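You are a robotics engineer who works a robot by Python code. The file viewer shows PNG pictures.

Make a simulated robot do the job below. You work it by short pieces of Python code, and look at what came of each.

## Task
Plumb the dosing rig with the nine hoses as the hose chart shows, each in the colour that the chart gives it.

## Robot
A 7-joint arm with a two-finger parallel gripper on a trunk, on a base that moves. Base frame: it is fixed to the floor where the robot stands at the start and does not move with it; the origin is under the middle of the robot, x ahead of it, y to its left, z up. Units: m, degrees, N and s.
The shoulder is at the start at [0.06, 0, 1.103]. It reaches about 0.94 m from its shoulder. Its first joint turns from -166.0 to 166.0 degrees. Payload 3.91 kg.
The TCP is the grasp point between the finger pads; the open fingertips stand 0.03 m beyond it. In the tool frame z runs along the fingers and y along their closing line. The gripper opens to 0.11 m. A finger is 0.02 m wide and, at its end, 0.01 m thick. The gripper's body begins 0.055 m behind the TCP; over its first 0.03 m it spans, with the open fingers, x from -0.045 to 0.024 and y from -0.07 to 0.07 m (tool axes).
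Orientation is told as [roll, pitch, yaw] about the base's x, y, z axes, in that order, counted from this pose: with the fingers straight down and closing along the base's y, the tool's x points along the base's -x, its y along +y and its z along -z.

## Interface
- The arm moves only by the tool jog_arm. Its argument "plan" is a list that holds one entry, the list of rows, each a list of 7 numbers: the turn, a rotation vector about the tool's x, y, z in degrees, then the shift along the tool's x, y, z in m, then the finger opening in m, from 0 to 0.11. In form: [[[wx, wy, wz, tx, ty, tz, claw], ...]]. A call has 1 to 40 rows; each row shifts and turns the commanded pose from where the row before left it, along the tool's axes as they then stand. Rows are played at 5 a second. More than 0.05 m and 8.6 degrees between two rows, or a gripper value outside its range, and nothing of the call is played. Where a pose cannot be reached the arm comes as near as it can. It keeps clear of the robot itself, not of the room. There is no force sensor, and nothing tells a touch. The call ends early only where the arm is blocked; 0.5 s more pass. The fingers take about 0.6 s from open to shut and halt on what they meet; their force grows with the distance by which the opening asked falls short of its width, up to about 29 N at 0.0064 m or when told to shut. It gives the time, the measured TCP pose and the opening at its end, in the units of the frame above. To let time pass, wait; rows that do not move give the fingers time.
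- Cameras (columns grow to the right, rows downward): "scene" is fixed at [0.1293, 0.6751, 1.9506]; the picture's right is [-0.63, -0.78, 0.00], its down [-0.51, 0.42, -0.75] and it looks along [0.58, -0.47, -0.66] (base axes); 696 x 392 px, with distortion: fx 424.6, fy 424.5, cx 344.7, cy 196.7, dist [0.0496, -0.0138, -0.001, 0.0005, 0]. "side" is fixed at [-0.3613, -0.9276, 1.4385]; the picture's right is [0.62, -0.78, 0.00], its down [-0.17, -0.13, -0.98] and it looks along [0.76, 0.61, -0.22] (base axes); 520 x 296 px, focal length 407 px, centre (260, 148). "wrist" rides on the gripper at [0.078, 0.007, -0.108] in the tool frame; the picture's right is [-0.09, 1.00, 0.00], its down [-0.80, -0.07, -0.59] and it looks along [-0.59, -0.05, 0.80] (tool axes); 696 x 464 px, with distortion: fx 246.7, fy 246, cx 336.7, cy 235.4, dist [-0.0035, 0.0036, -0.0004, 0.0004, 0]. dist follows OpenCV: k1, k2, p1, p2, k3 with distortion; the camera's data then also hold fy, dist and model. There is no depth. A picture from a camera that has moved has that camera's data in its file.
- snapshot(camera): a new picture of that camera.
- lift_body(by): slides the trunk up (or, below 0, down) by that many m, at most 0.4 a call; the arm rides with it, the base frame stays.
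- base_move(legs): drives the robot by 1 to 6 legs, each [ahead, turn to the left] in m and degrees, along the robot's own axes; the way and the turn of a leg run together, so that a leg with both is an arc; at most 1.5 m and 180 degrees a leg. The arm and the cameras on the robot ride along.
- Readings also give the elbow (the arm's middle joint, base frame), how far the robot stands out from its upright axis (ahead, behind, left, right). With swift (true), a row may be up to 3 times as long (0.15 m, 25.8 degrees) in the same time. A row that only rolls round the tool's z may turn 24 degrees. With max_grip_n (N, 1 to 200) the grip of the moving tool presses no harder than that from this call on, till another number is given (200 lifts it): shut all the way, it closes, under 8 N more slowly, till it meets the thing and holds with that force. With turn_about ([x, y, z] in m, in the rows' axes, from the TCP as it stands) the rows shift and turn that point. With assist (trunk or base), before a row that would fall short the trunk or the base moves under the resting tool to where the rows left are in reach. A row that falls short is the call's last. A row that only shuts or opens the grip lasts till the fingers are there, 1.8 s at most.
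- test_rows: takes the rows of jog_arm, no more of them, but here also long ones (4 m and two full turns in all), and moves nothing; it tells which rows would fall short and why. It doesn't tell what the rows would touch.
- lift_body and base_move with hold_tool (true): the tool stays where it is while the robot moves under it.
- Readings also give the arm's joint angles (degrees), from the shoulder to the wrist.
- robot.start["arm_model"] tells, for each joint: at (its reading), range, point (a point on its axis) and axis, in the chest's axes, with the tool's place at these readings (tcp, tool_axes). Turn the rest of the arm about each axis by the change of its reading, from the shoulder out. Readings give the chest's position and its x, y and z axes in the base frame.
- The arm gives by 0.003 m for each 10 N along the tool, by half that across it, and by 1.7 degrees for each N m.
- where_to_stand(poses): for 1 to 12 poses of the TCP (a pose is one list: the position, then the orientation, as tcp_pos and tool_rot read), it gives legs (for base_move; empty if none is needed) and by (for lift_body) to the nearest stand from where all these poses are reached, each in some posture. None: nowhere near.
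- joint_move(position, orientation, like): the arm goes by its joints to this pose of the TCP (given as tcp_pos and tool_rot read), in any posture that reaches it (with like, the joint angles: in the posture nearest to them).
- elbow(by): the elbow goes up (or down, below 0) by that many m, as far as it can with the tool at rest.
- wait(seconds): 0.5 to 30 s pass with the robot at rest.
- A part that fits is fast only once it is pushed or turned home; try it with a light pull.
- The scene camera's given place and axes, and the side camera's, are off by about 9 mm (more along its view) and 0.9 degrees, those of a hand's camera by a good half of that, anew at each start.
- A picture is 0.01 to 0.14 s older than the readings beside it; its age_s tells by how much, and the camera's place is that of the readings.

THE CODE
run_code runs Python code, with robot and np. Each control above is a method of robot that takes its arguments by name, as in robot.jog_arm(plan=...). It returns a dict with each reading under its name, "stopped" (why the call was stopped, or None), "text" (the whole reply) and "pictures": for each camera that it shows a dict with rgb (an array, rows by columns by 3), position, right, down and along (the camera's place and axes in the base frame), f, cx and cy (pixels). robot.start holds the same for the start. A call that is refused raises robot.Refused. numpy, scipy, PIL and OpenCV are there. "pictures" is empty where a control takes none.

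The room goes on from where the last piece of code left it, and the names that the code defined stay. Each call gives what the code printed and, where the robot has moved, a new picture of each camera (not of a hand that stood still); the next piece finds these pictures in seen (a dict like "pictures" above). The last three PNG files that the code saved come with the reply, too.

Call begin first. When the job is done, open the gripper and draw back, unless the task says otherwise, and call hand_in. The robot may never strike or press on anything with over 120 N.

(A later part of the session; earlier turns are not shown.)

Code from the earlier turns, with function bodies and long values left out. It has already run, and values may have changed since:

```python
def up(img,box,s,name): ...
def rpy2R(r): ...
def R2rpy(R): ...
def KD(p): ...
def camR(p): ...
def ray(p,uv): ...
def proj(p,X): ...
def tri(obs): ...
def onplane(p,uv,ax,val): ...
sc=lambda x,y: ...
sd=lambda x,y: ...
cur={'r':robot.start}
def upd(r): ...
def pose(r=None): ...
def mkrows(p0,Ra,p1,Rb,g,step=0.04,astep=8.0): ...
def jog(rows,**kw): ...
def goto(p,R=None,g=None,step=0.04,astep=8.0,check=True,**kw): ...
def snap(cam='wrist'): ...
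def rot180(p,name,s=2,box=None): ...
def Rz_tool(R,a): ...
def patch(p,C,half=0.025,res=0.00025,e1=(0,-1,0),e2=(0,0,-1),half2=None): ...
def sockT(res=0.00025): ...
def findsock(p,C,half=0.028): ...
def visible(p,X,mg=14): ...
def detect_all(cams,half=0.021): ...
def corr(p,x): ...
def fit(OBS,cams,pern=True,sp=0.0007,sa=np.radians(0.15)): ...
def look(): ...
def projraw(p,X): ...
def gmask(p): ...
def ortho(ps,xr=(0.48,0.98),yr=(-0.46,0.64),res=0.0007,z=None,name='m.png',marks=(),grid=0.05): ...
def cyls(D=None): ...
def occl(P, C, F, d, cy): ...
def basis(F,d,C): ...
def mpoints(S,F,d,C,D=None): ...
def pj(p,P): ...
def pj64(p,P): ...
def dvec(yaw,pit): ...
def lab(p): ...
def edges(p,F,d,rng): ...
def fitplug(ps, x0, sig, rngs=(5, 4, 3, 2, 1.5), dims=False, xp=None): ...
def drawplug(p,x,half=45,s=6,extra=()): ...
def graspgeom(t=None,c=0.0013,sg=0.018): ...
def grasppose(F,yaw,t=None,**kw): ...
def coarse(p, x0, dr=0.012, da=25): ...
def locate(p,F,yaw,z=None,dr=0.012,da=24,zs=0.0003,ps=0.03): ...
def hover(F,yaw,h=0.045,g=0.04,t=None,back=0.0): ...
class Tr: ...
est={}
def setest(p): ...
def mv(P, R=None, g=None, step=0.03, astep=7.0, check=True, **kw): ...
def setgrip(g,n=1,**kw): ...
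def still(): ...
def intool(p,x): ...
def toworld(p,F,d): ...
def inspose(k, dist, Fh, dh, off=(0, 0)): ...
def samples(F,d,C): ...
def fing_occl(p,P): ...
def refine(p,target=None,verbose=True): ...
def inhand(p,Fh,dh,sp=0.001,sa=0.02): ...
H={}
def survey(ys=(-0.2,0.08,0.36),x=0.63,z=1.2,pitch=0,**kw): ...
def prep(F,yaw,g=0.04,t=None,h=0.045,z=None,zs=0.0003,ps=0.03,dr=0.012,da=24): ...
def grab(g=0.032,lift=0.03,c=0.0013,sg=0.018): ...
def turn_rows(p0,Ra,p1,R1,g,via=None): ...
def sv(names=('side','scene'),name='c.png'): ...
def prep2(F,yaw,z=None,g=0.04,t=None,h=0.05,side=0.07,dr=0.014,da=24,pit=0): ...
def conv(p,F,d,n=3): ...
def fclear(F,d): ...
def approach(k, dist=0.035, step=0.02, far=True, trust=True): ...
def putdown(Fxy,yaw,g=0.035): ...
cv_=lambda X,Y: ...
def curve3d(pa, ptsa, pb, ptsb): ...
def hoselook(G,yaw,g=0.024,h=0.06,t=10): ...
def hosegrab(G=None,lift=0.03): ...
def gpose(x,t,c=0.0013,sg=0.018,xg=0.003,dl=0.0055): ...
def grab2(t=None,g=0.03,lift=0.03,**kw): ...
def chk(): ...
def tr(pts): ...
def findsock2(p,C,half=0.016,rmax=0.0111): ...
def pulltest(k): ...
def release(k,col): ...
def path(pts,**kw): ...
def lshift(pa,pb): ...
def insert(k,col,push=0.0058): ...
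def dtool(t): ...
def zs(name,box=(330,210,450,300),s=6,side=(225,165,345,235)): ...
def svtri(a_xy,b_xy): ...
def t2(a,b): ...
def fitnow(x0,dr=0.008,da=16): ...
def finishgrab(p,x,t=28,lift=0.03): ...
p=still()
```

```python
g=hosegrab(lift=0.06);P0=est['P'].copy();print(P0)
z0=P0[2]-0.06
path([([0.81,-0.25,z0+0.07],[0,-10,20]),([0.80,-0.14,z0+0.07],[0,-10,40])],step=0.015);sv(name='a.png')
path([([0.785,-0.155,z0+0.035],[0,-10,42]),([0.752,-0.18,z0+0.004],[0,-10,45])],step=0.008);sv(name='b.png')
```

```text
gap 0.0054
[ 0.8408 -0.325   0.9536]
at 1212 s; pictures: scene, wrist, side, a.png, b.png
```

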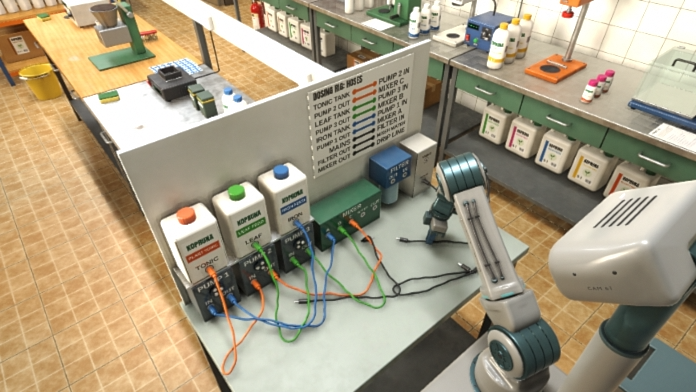

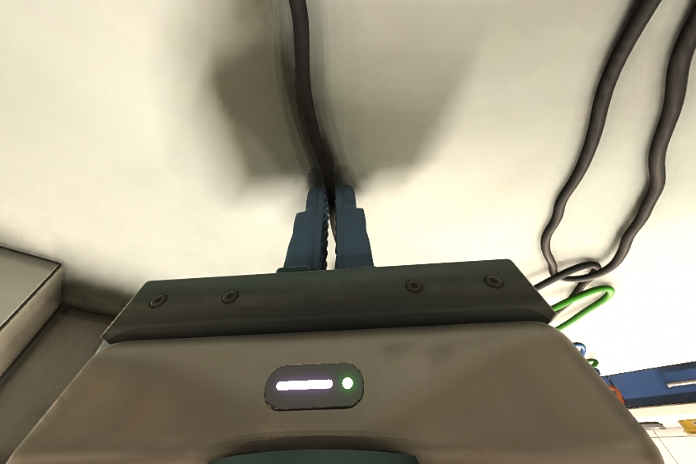

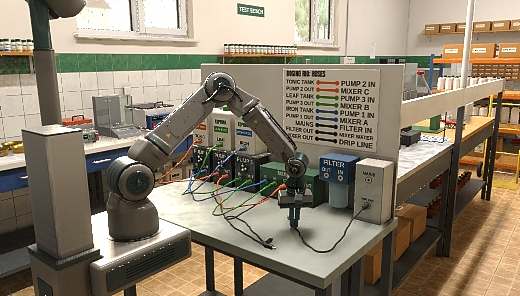

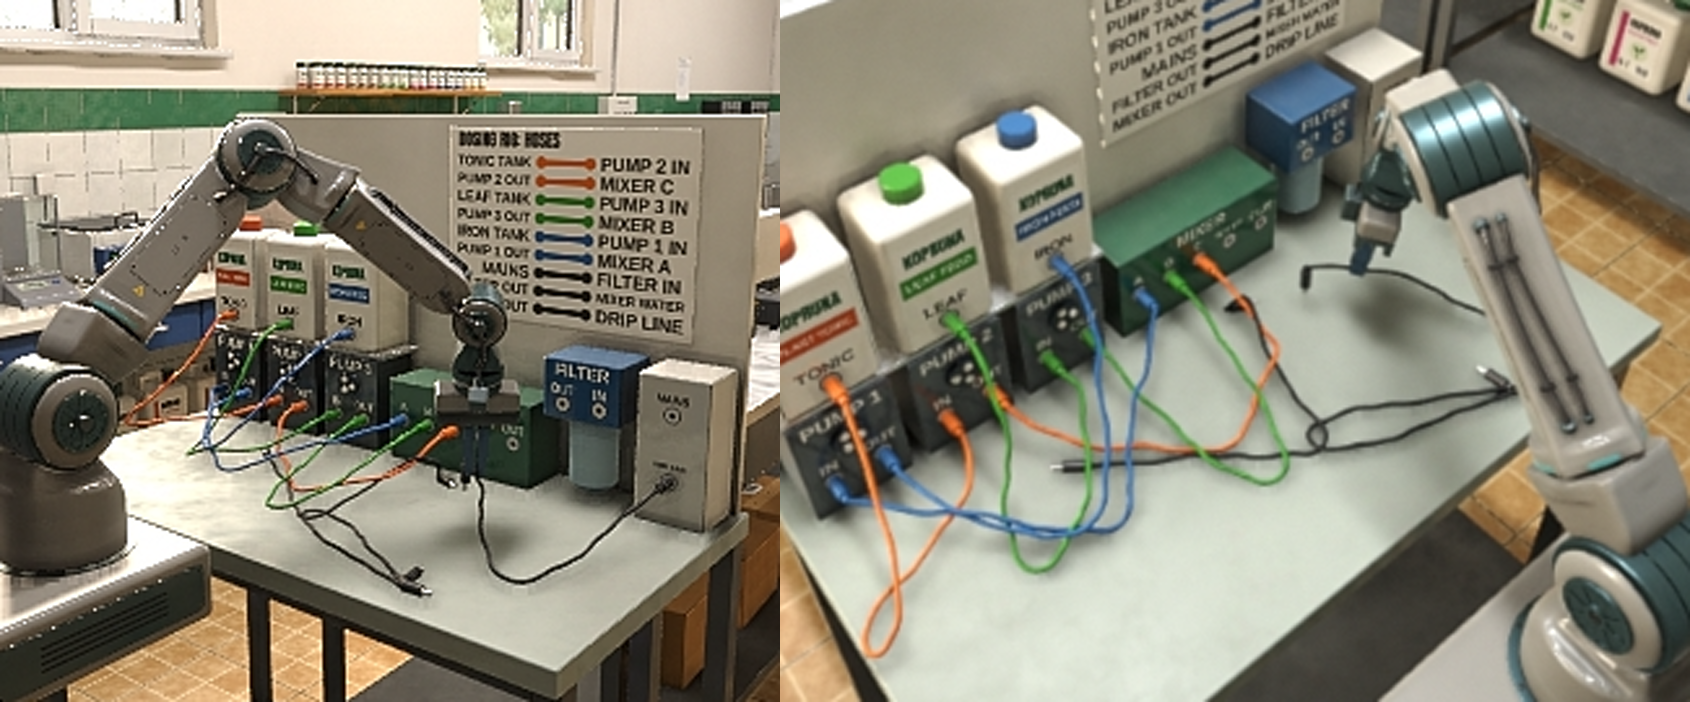

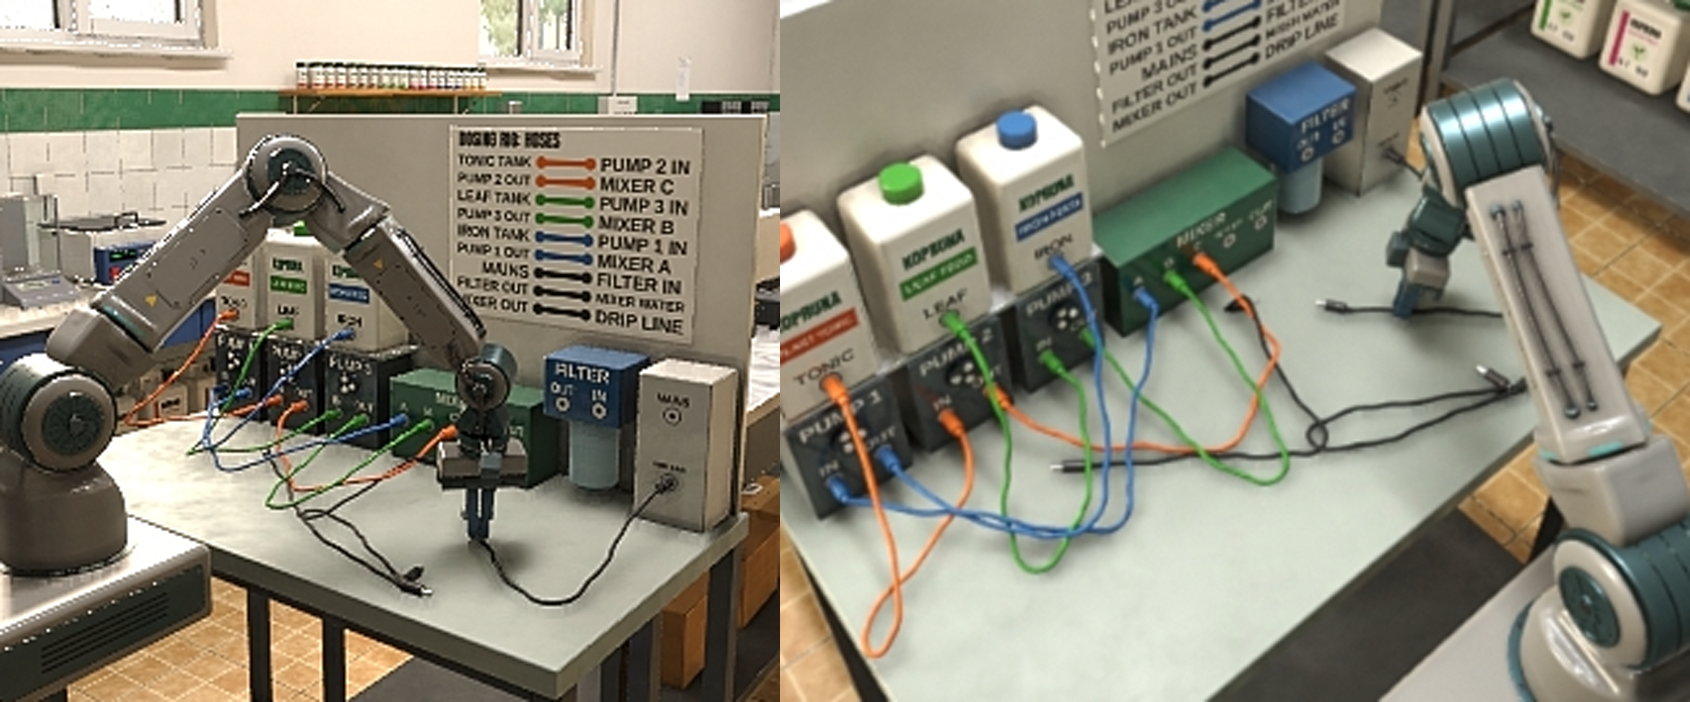

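```python
mv(est['P']+[0,0,-0.003],step=0.003);setgrip(0.012);mv(est['P']+[0,0,0.05],step=0.012)
goto([0.79,-0.15,1.02],[0,-10,35],g=0.06);p=still();ortho([p],(0.66,0.96),(-0.36,-0.02),0.0004,name='a.png')
```

```text
at 1217 s; pictures: scene, wrist, side, a.png
```

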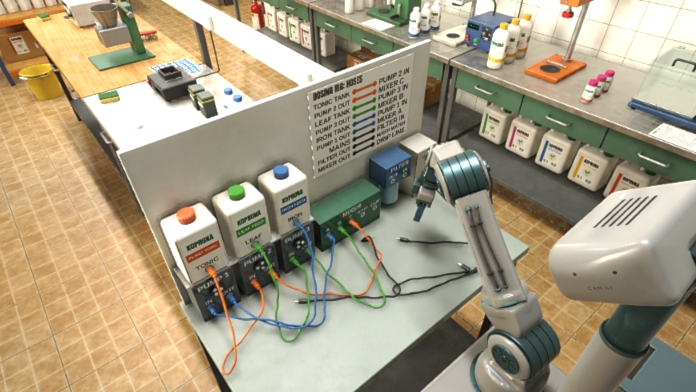

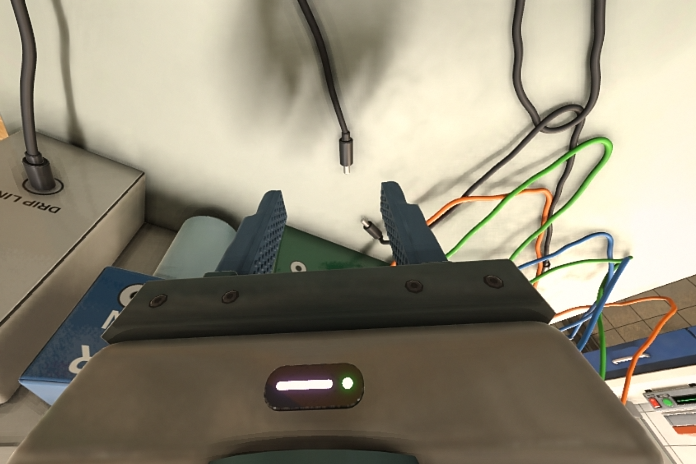

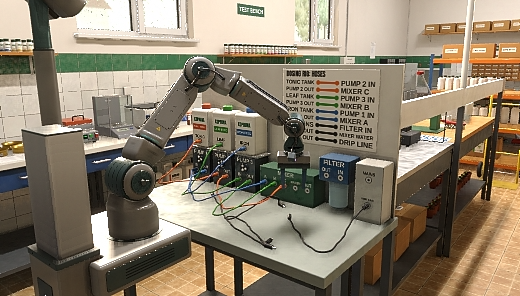

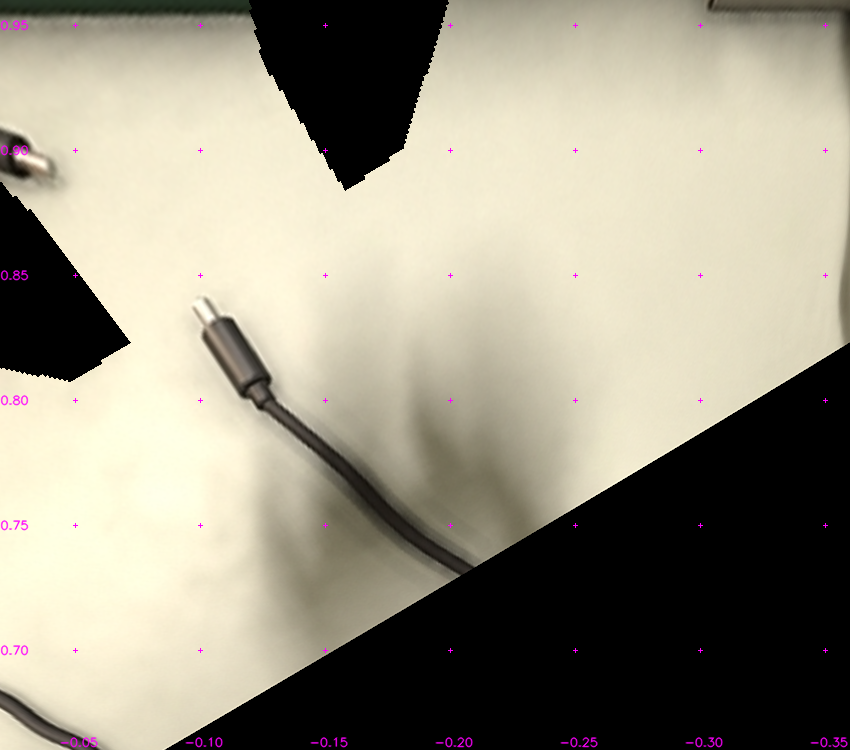

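```python
q=prep([0.829,-0.106],33,ps=0.08)
if q>0.6:
    ok=grab();print(ok)
    if ok:
        path([([0.83,-0.11,0.96],[0,-28,10])],step=0.015);approach('MO')
```

```text
plug [ 0.826  -0.1084  0.8683] [32.8194 -0.8255] q 0.90 n 58 [15.5, 39.7, -18.8, 105.4, 64.1, 40.9, -113.6]
 before closing [-11.6  -0.8  34.1] [-0.8818 -0.0031  0.4716] q 0.90
 inhand [-12.1   0.2  33.7] tilt 27.8 yaw -0.4 q 0.62 n 42
 gap 0.0134 0.0134
True
 conv [-12.2   0.2  34. ] tilt 26.7 yaw -0.3 q 0.61 n 42 clear 3.7
 refine [0.  0.2 0.1] [ 0.04 -0.   -0.01] [('W', 0.03), ('MO', 0.03)]
 conv [-12.5   0.3  34. ] tilt 27.2 yaw -0.6 q 0.48 n 41 clear 4.1
 use [-12.2   0.3  33.9] F0 [-11.6   0.2  34.1]
at 1228 s; pictures: scene, wrist, side, a.png, b.png
```

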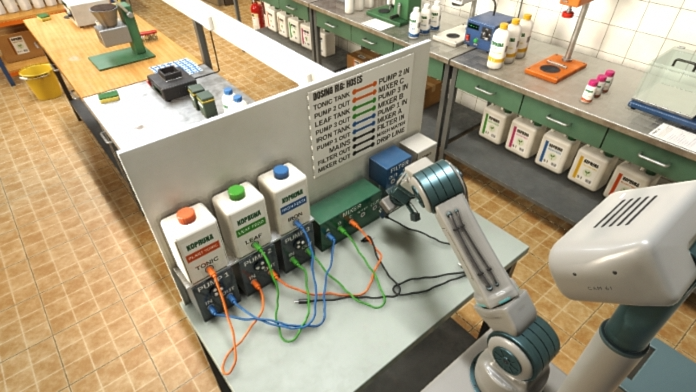

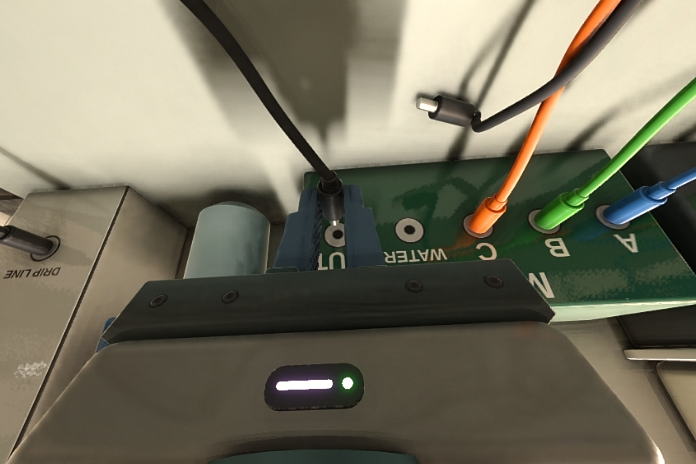

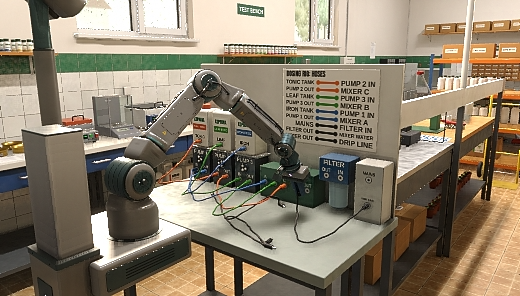

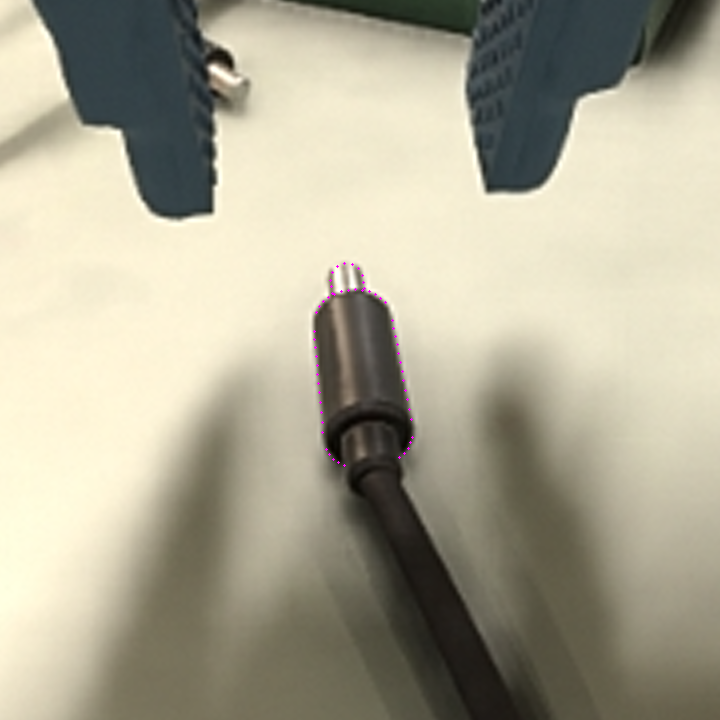

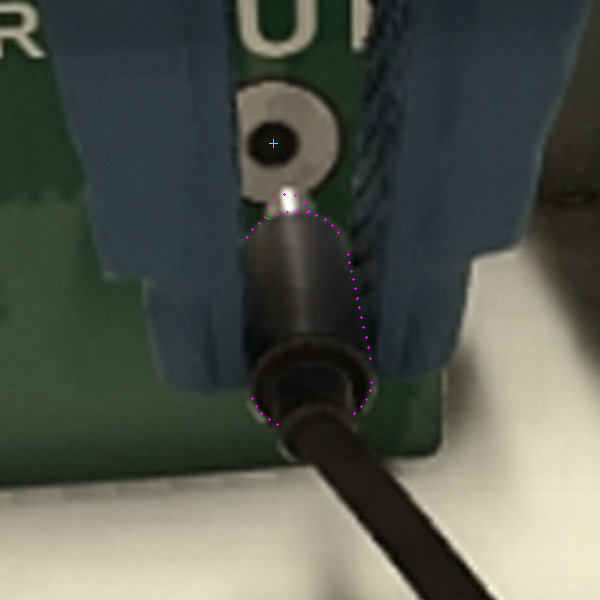

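```python
H['F1']=np.array([-0.0121,0.0003,0.0339]);H['d1']=dtool(27.0)
ok=insert('MO','black')
```

```text
refine [-0.8 -0.7  0.3] [ 0.08  0.   -0.04] [('W', 0.09), ('MO', 0.11)]
 inhand [-12.4   0.4  33.8] tilt 26.7 yaw -0.2 q 0.42 n 42
  cmd 6.0 face [-7.6 -0.1 -1.2] [ 0.  -1.1] q 0.42 [ 0. -0.  0.]
  cmd -5.8 face [ 1.5  0.1 -1.1] [ 0.2 -0.5] q 0.37 [-0.1  0.  -0.1]
  cmd 2.4 face [ 1.1 -0.1 -1. ] [0.1 0.3] q 0.37 [-0.1  0.  -0.1]
  label shift (np.float64(-0.25), np.float64(0.0), 0.9941521883010864)
  released: face [-0.4  0.4 -0. ] [-0.3 -2.2] q 0.47
insert MO True
at 1237 s; pictures: scene, wrist, side, c.png
```

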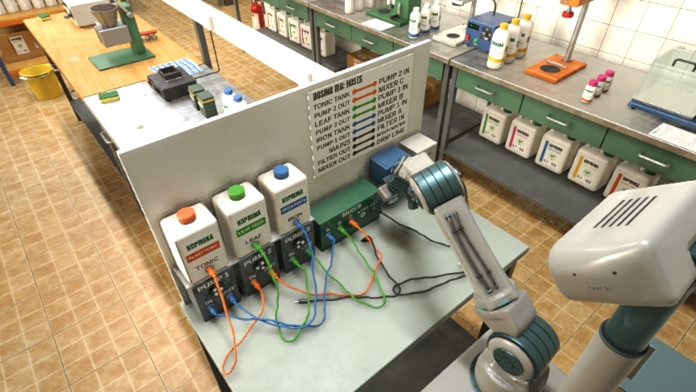

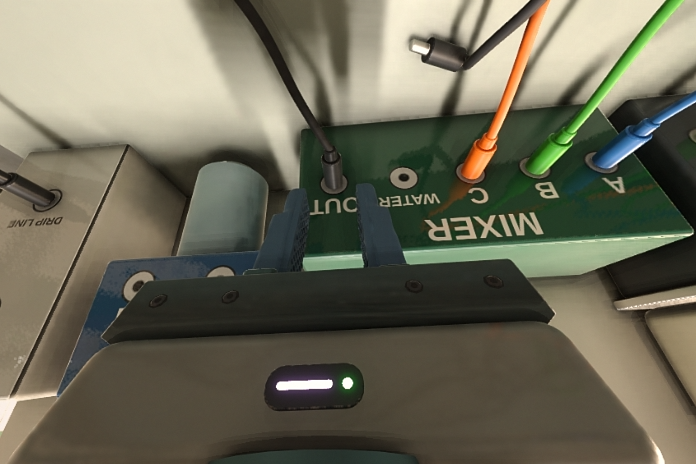

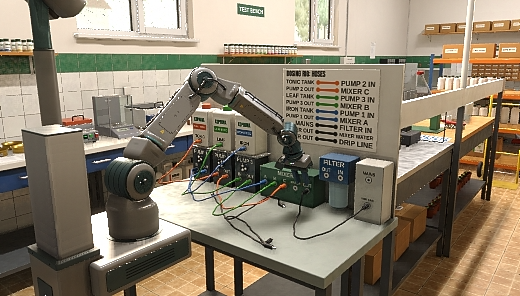

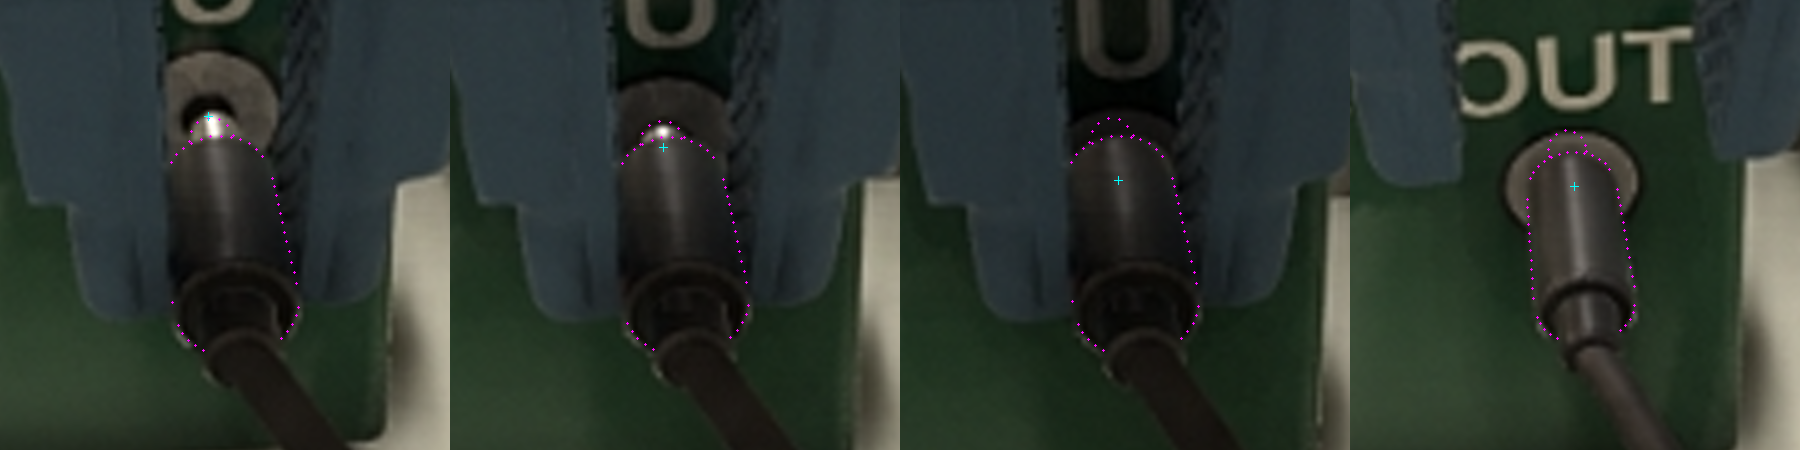

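```python
mv([0.82,-0.10,1.08],step=0.025);mv([0.76,-0.10,1.17],[0,0,0],step=0.03,g=0.11)
r=robot.base_move(legs=[[-0.08,0]]);cur['r']=r;print(r['text'])
goto([0.66,-0.17,1.08],[0,0,0]);pa=still()
goto([0.72,0.03,1.08],[0,0,0]);pb=still()
ortho([pa],(0.52,0.80),(-0.40,0.0),0.0004,name='a.png');ortho([pb],(0.58,0.95),(-0.14,0.34),0.0004,name='b.png')
```

```text
t: 1241.3
tcp_pos: [0.6792, -0.0995, 1.1708]
tool_rot: [0.1, -0.2, 0.0]
finger_gap: 0.1101
joint angles: [-18.2, 27.4, -54.6, 89.4, 23.0, 75.0, -39.4]
elbow: [0.4018, 0.108, 1.4305]
trunk travel left (down, up): [-0.549, 0.061]
robot x, y, heading: [0.1473, 0.0789, -0.1]
stands out: [0.587, 0.25, 0.258, 0.258]
chest position: [0.146, 0.0772, 1.1047]
chest axes: [[1.0, -0.0011, 0.0005], [0.0011, 1.0, -0.0001], [-0.0005, 0.0001, 1.0]]
at 1245 s; pictures: scene, wrist, side, a.png, b.png
```

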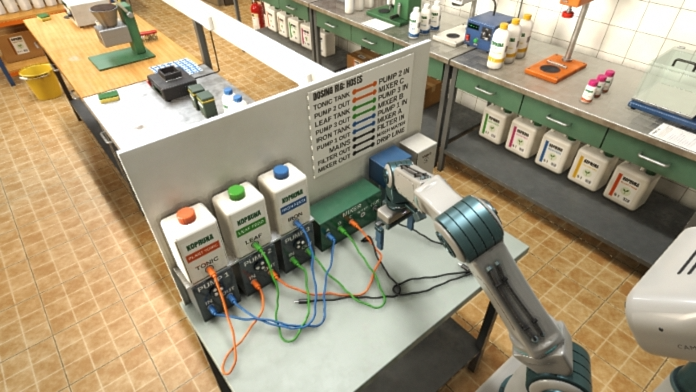

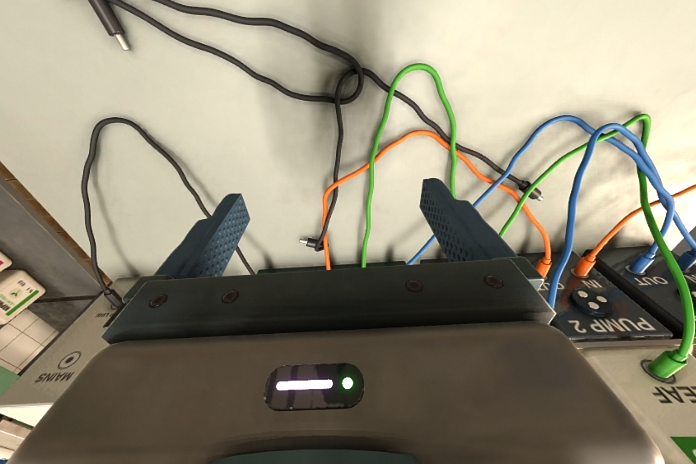

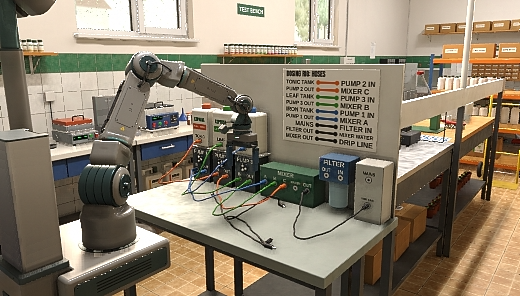

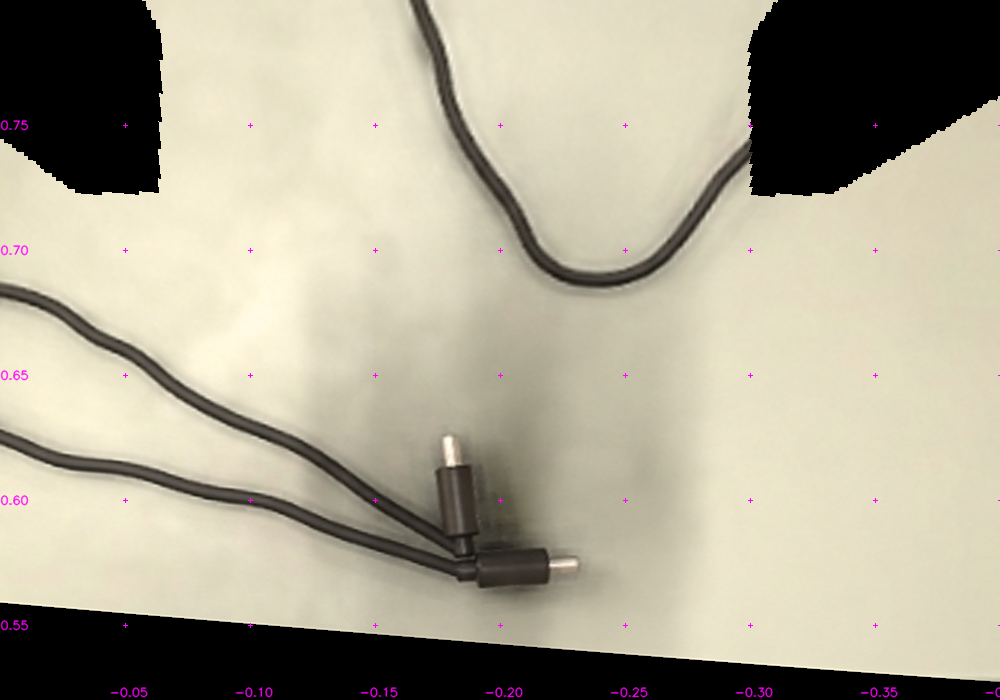

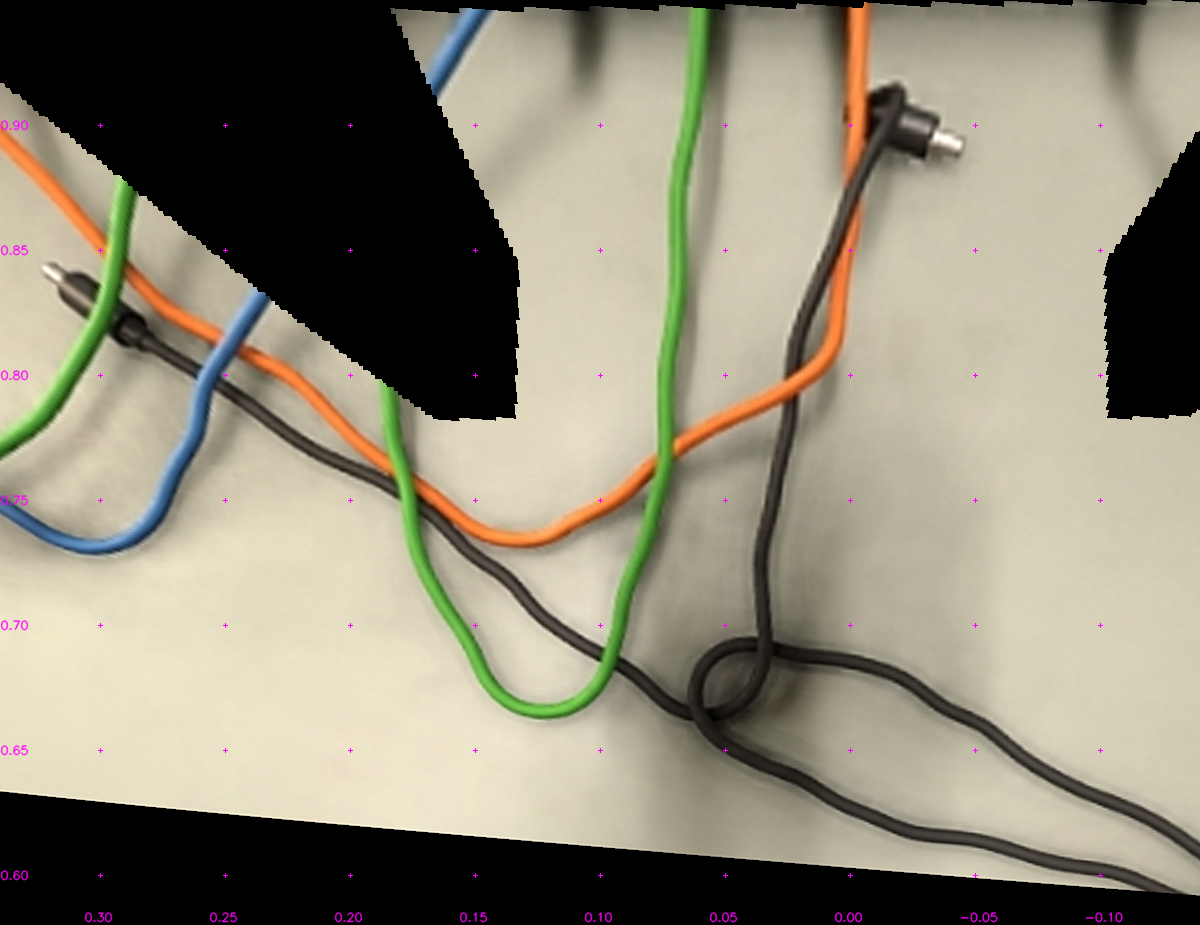

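```python
goto([0.64,-0.12,1.08],[0,-15,-45],g=0.035)
goto([0.58,-0.19,1.02],[0,-28,-88])
q=prep([0.574,-0.219],-88,ps=0.08,g=0.035);print(cur['r']['elbow'])
```

```text
plug [ 0.5751 -0.2207  0.8684] [-87.5056   0.8032] q 0.72 n 58 [-23.7, 48.4, -61.9, 125.4, 52.1, 20.3, 16.9]
[0.4919, 0.1659, 1.3411]
at 1250 s; pictures: scene, wrist, side, a.png
```

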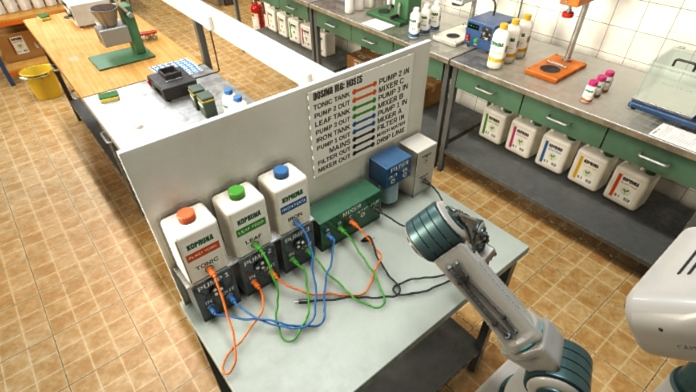

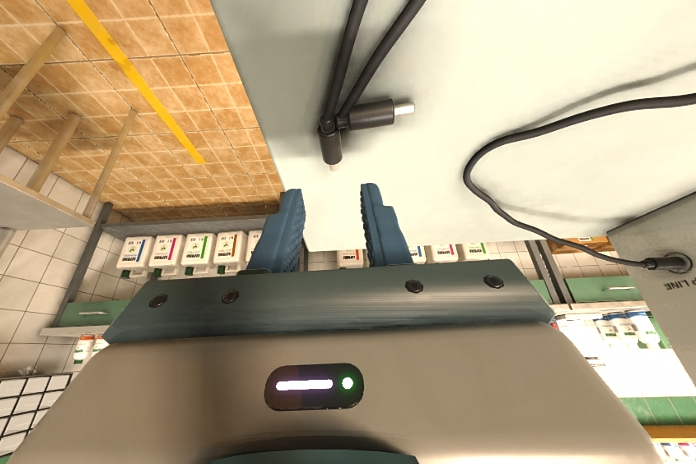

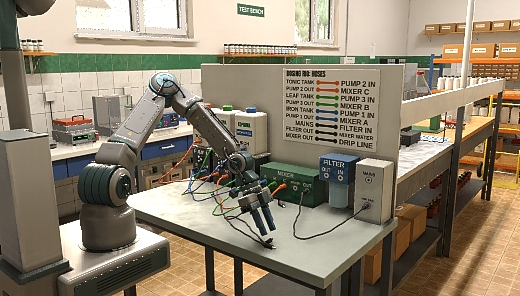

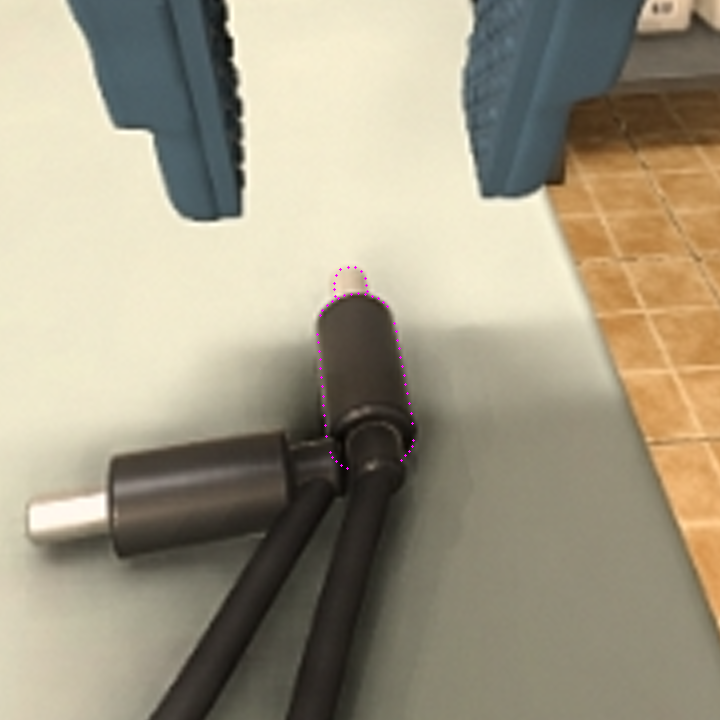

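```python
ok=grab(g=0.028,sg=0.0175);print(ok)
if ok:
    path([([0.60,-0.21,1.02],[0,-30,-85])],step=0.015);chk()
    path([([0.62,-0.22,1.14],[0,-34,-80])],step=0.015);chk();sv(name='a.png')
    path([([0.63,-0.22,1.26],[0,-38,-75])],step=0.015);chk();sv(name='c.png')
```

```text
before closing [-12.6  -0.1  34.7] [-0.8811 -0.0011  0.4729] q 0.76
 inhand [-12.6   0.4  34.8] tilt 27.8 yaw 0.1 q 0.88 n 41
 gap 0.0137 0.0137
True
dev [ 0.3  1.3 -0.7] gap 0.0137
 inhand [-12.8   0.5  34.6] tilt 27.0 yaw 0.5 q 0.77 n 41
dev [ 0.8 -0.3 -0.8] gap 0.0137
 inhand [-12.8   0.5  35. ] tilt 28.0 yaw 0.5 q 0.78 n 41
dev [ 1.  -0.4 -0.3] gap 0.0137
 inhand [-12.4   0.6  34.5] tilt 28.4 yaw 0.4 q 0.73 n 41
at 1263 s; pictures: scene, wrist, side, b.png, a.png, c.png
```

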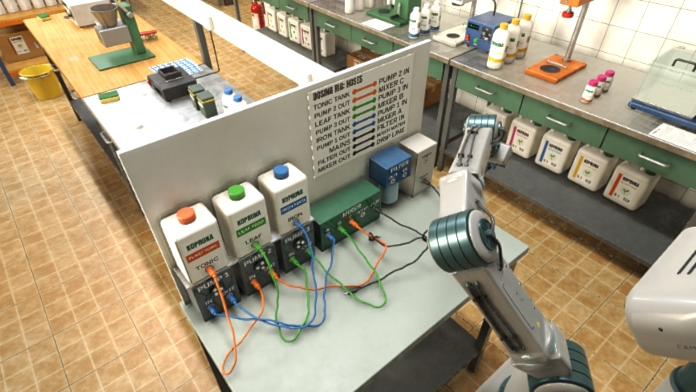

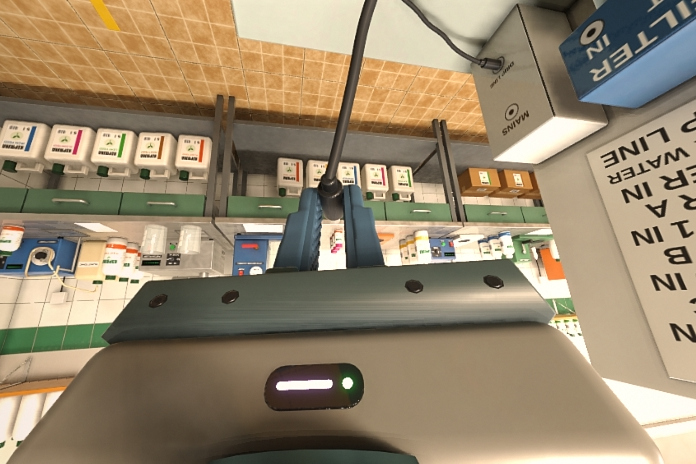

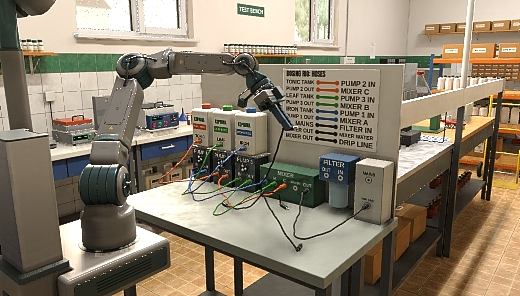

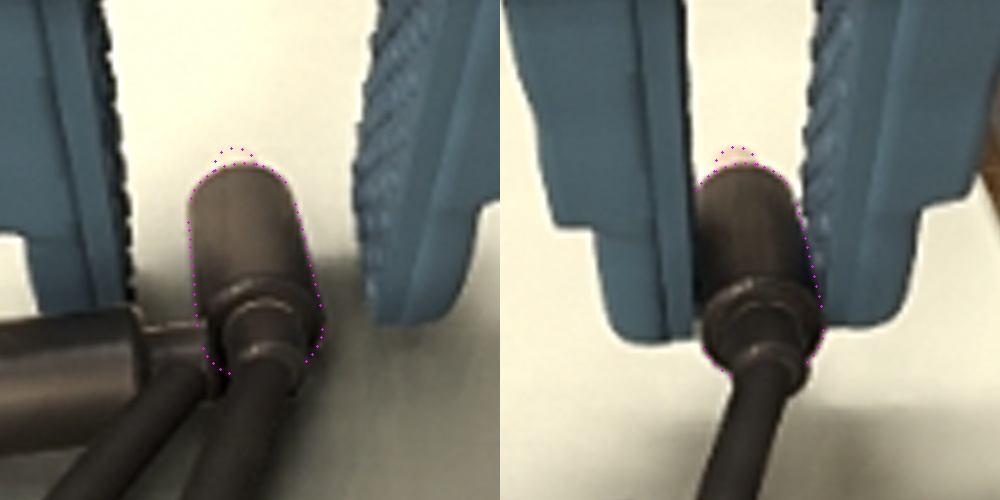

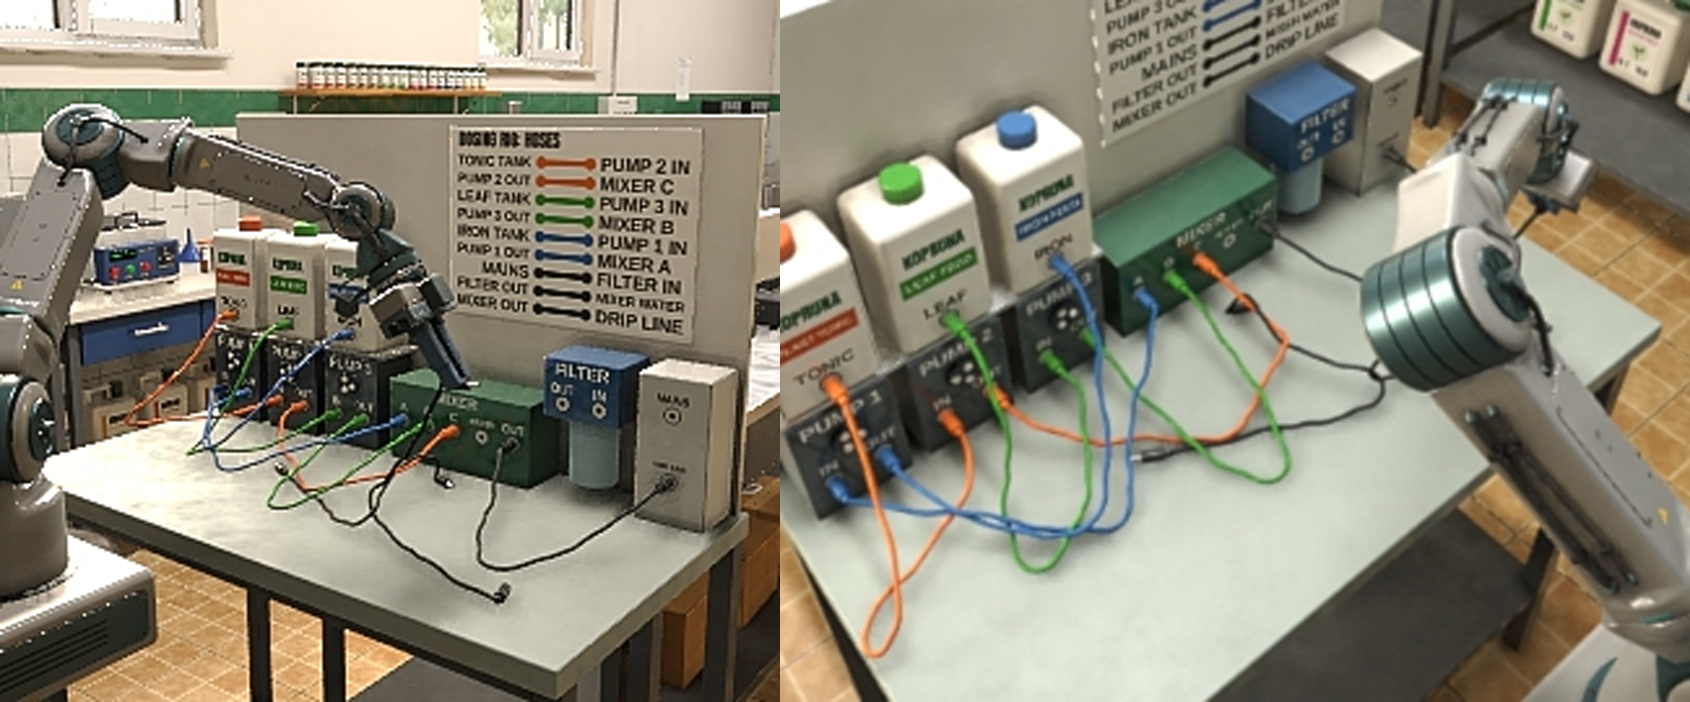

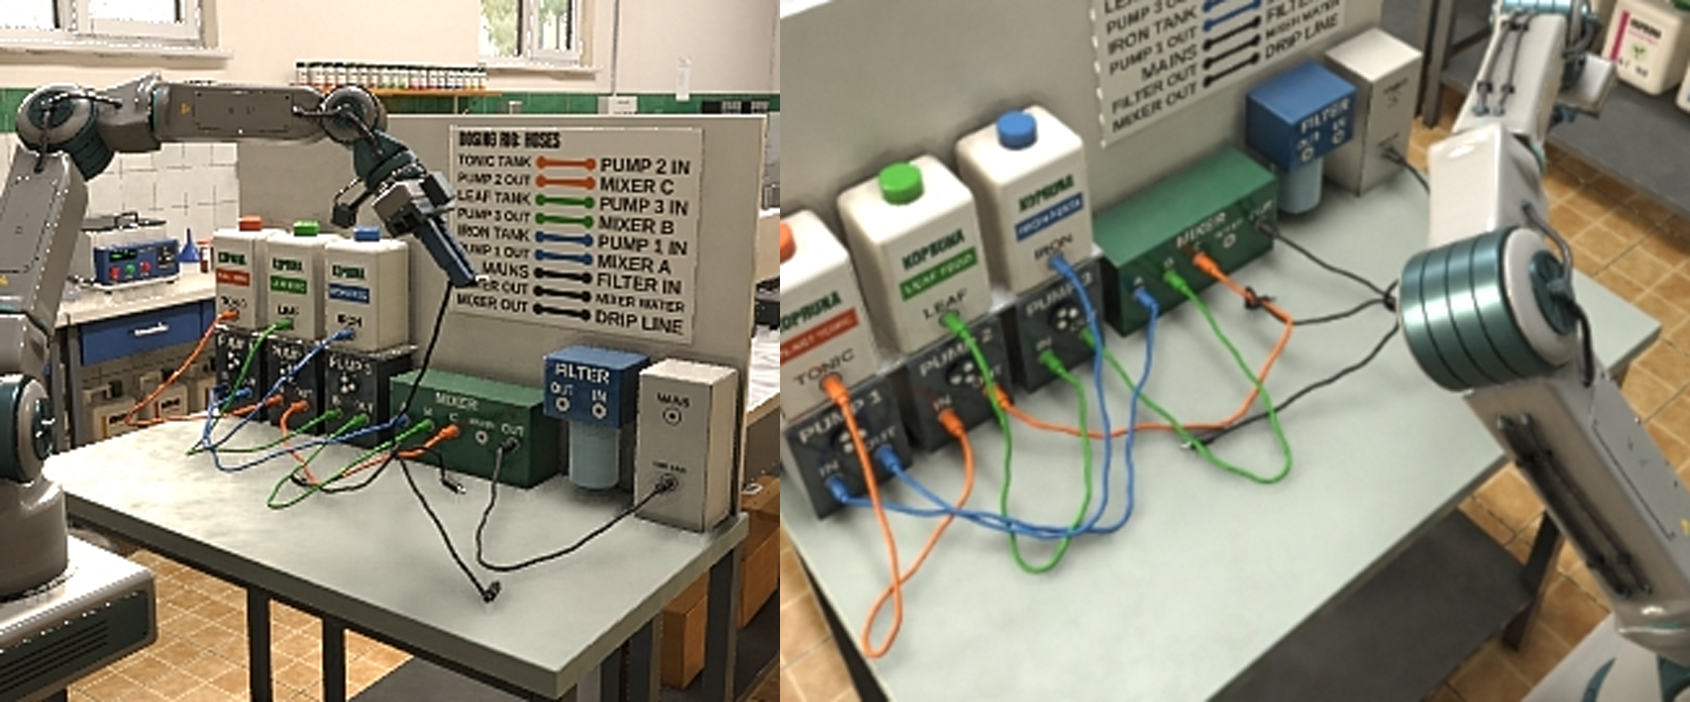

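```python
pts=[([0.63,-0.08,1.30],[0,-36,-40]),([0.63,0.08,1.28],[0,-34,5]),([0.63,0.22,1.22],[0,-32,40])]
t=tr(pts);print(t)
if 'every row' in t:
    path(pts[:1],step=0.015);sv(name='a.png')
    path(pts[1:2],step=0.015);sv(name='b.png')
    path(pts[2:],step=0.015);chk();sv(name='c.png')
```

```text
every row is in reach
dev [ 0.1 -0.9 -0.5] gap 0.0137
 inhand [-12.6   0.2  34.5] tilt 26.8 yaw 0.5 q 0.64 n 45
at 1272 s; pictures: scene, wrist, side, a.png, b.png, c.png
```

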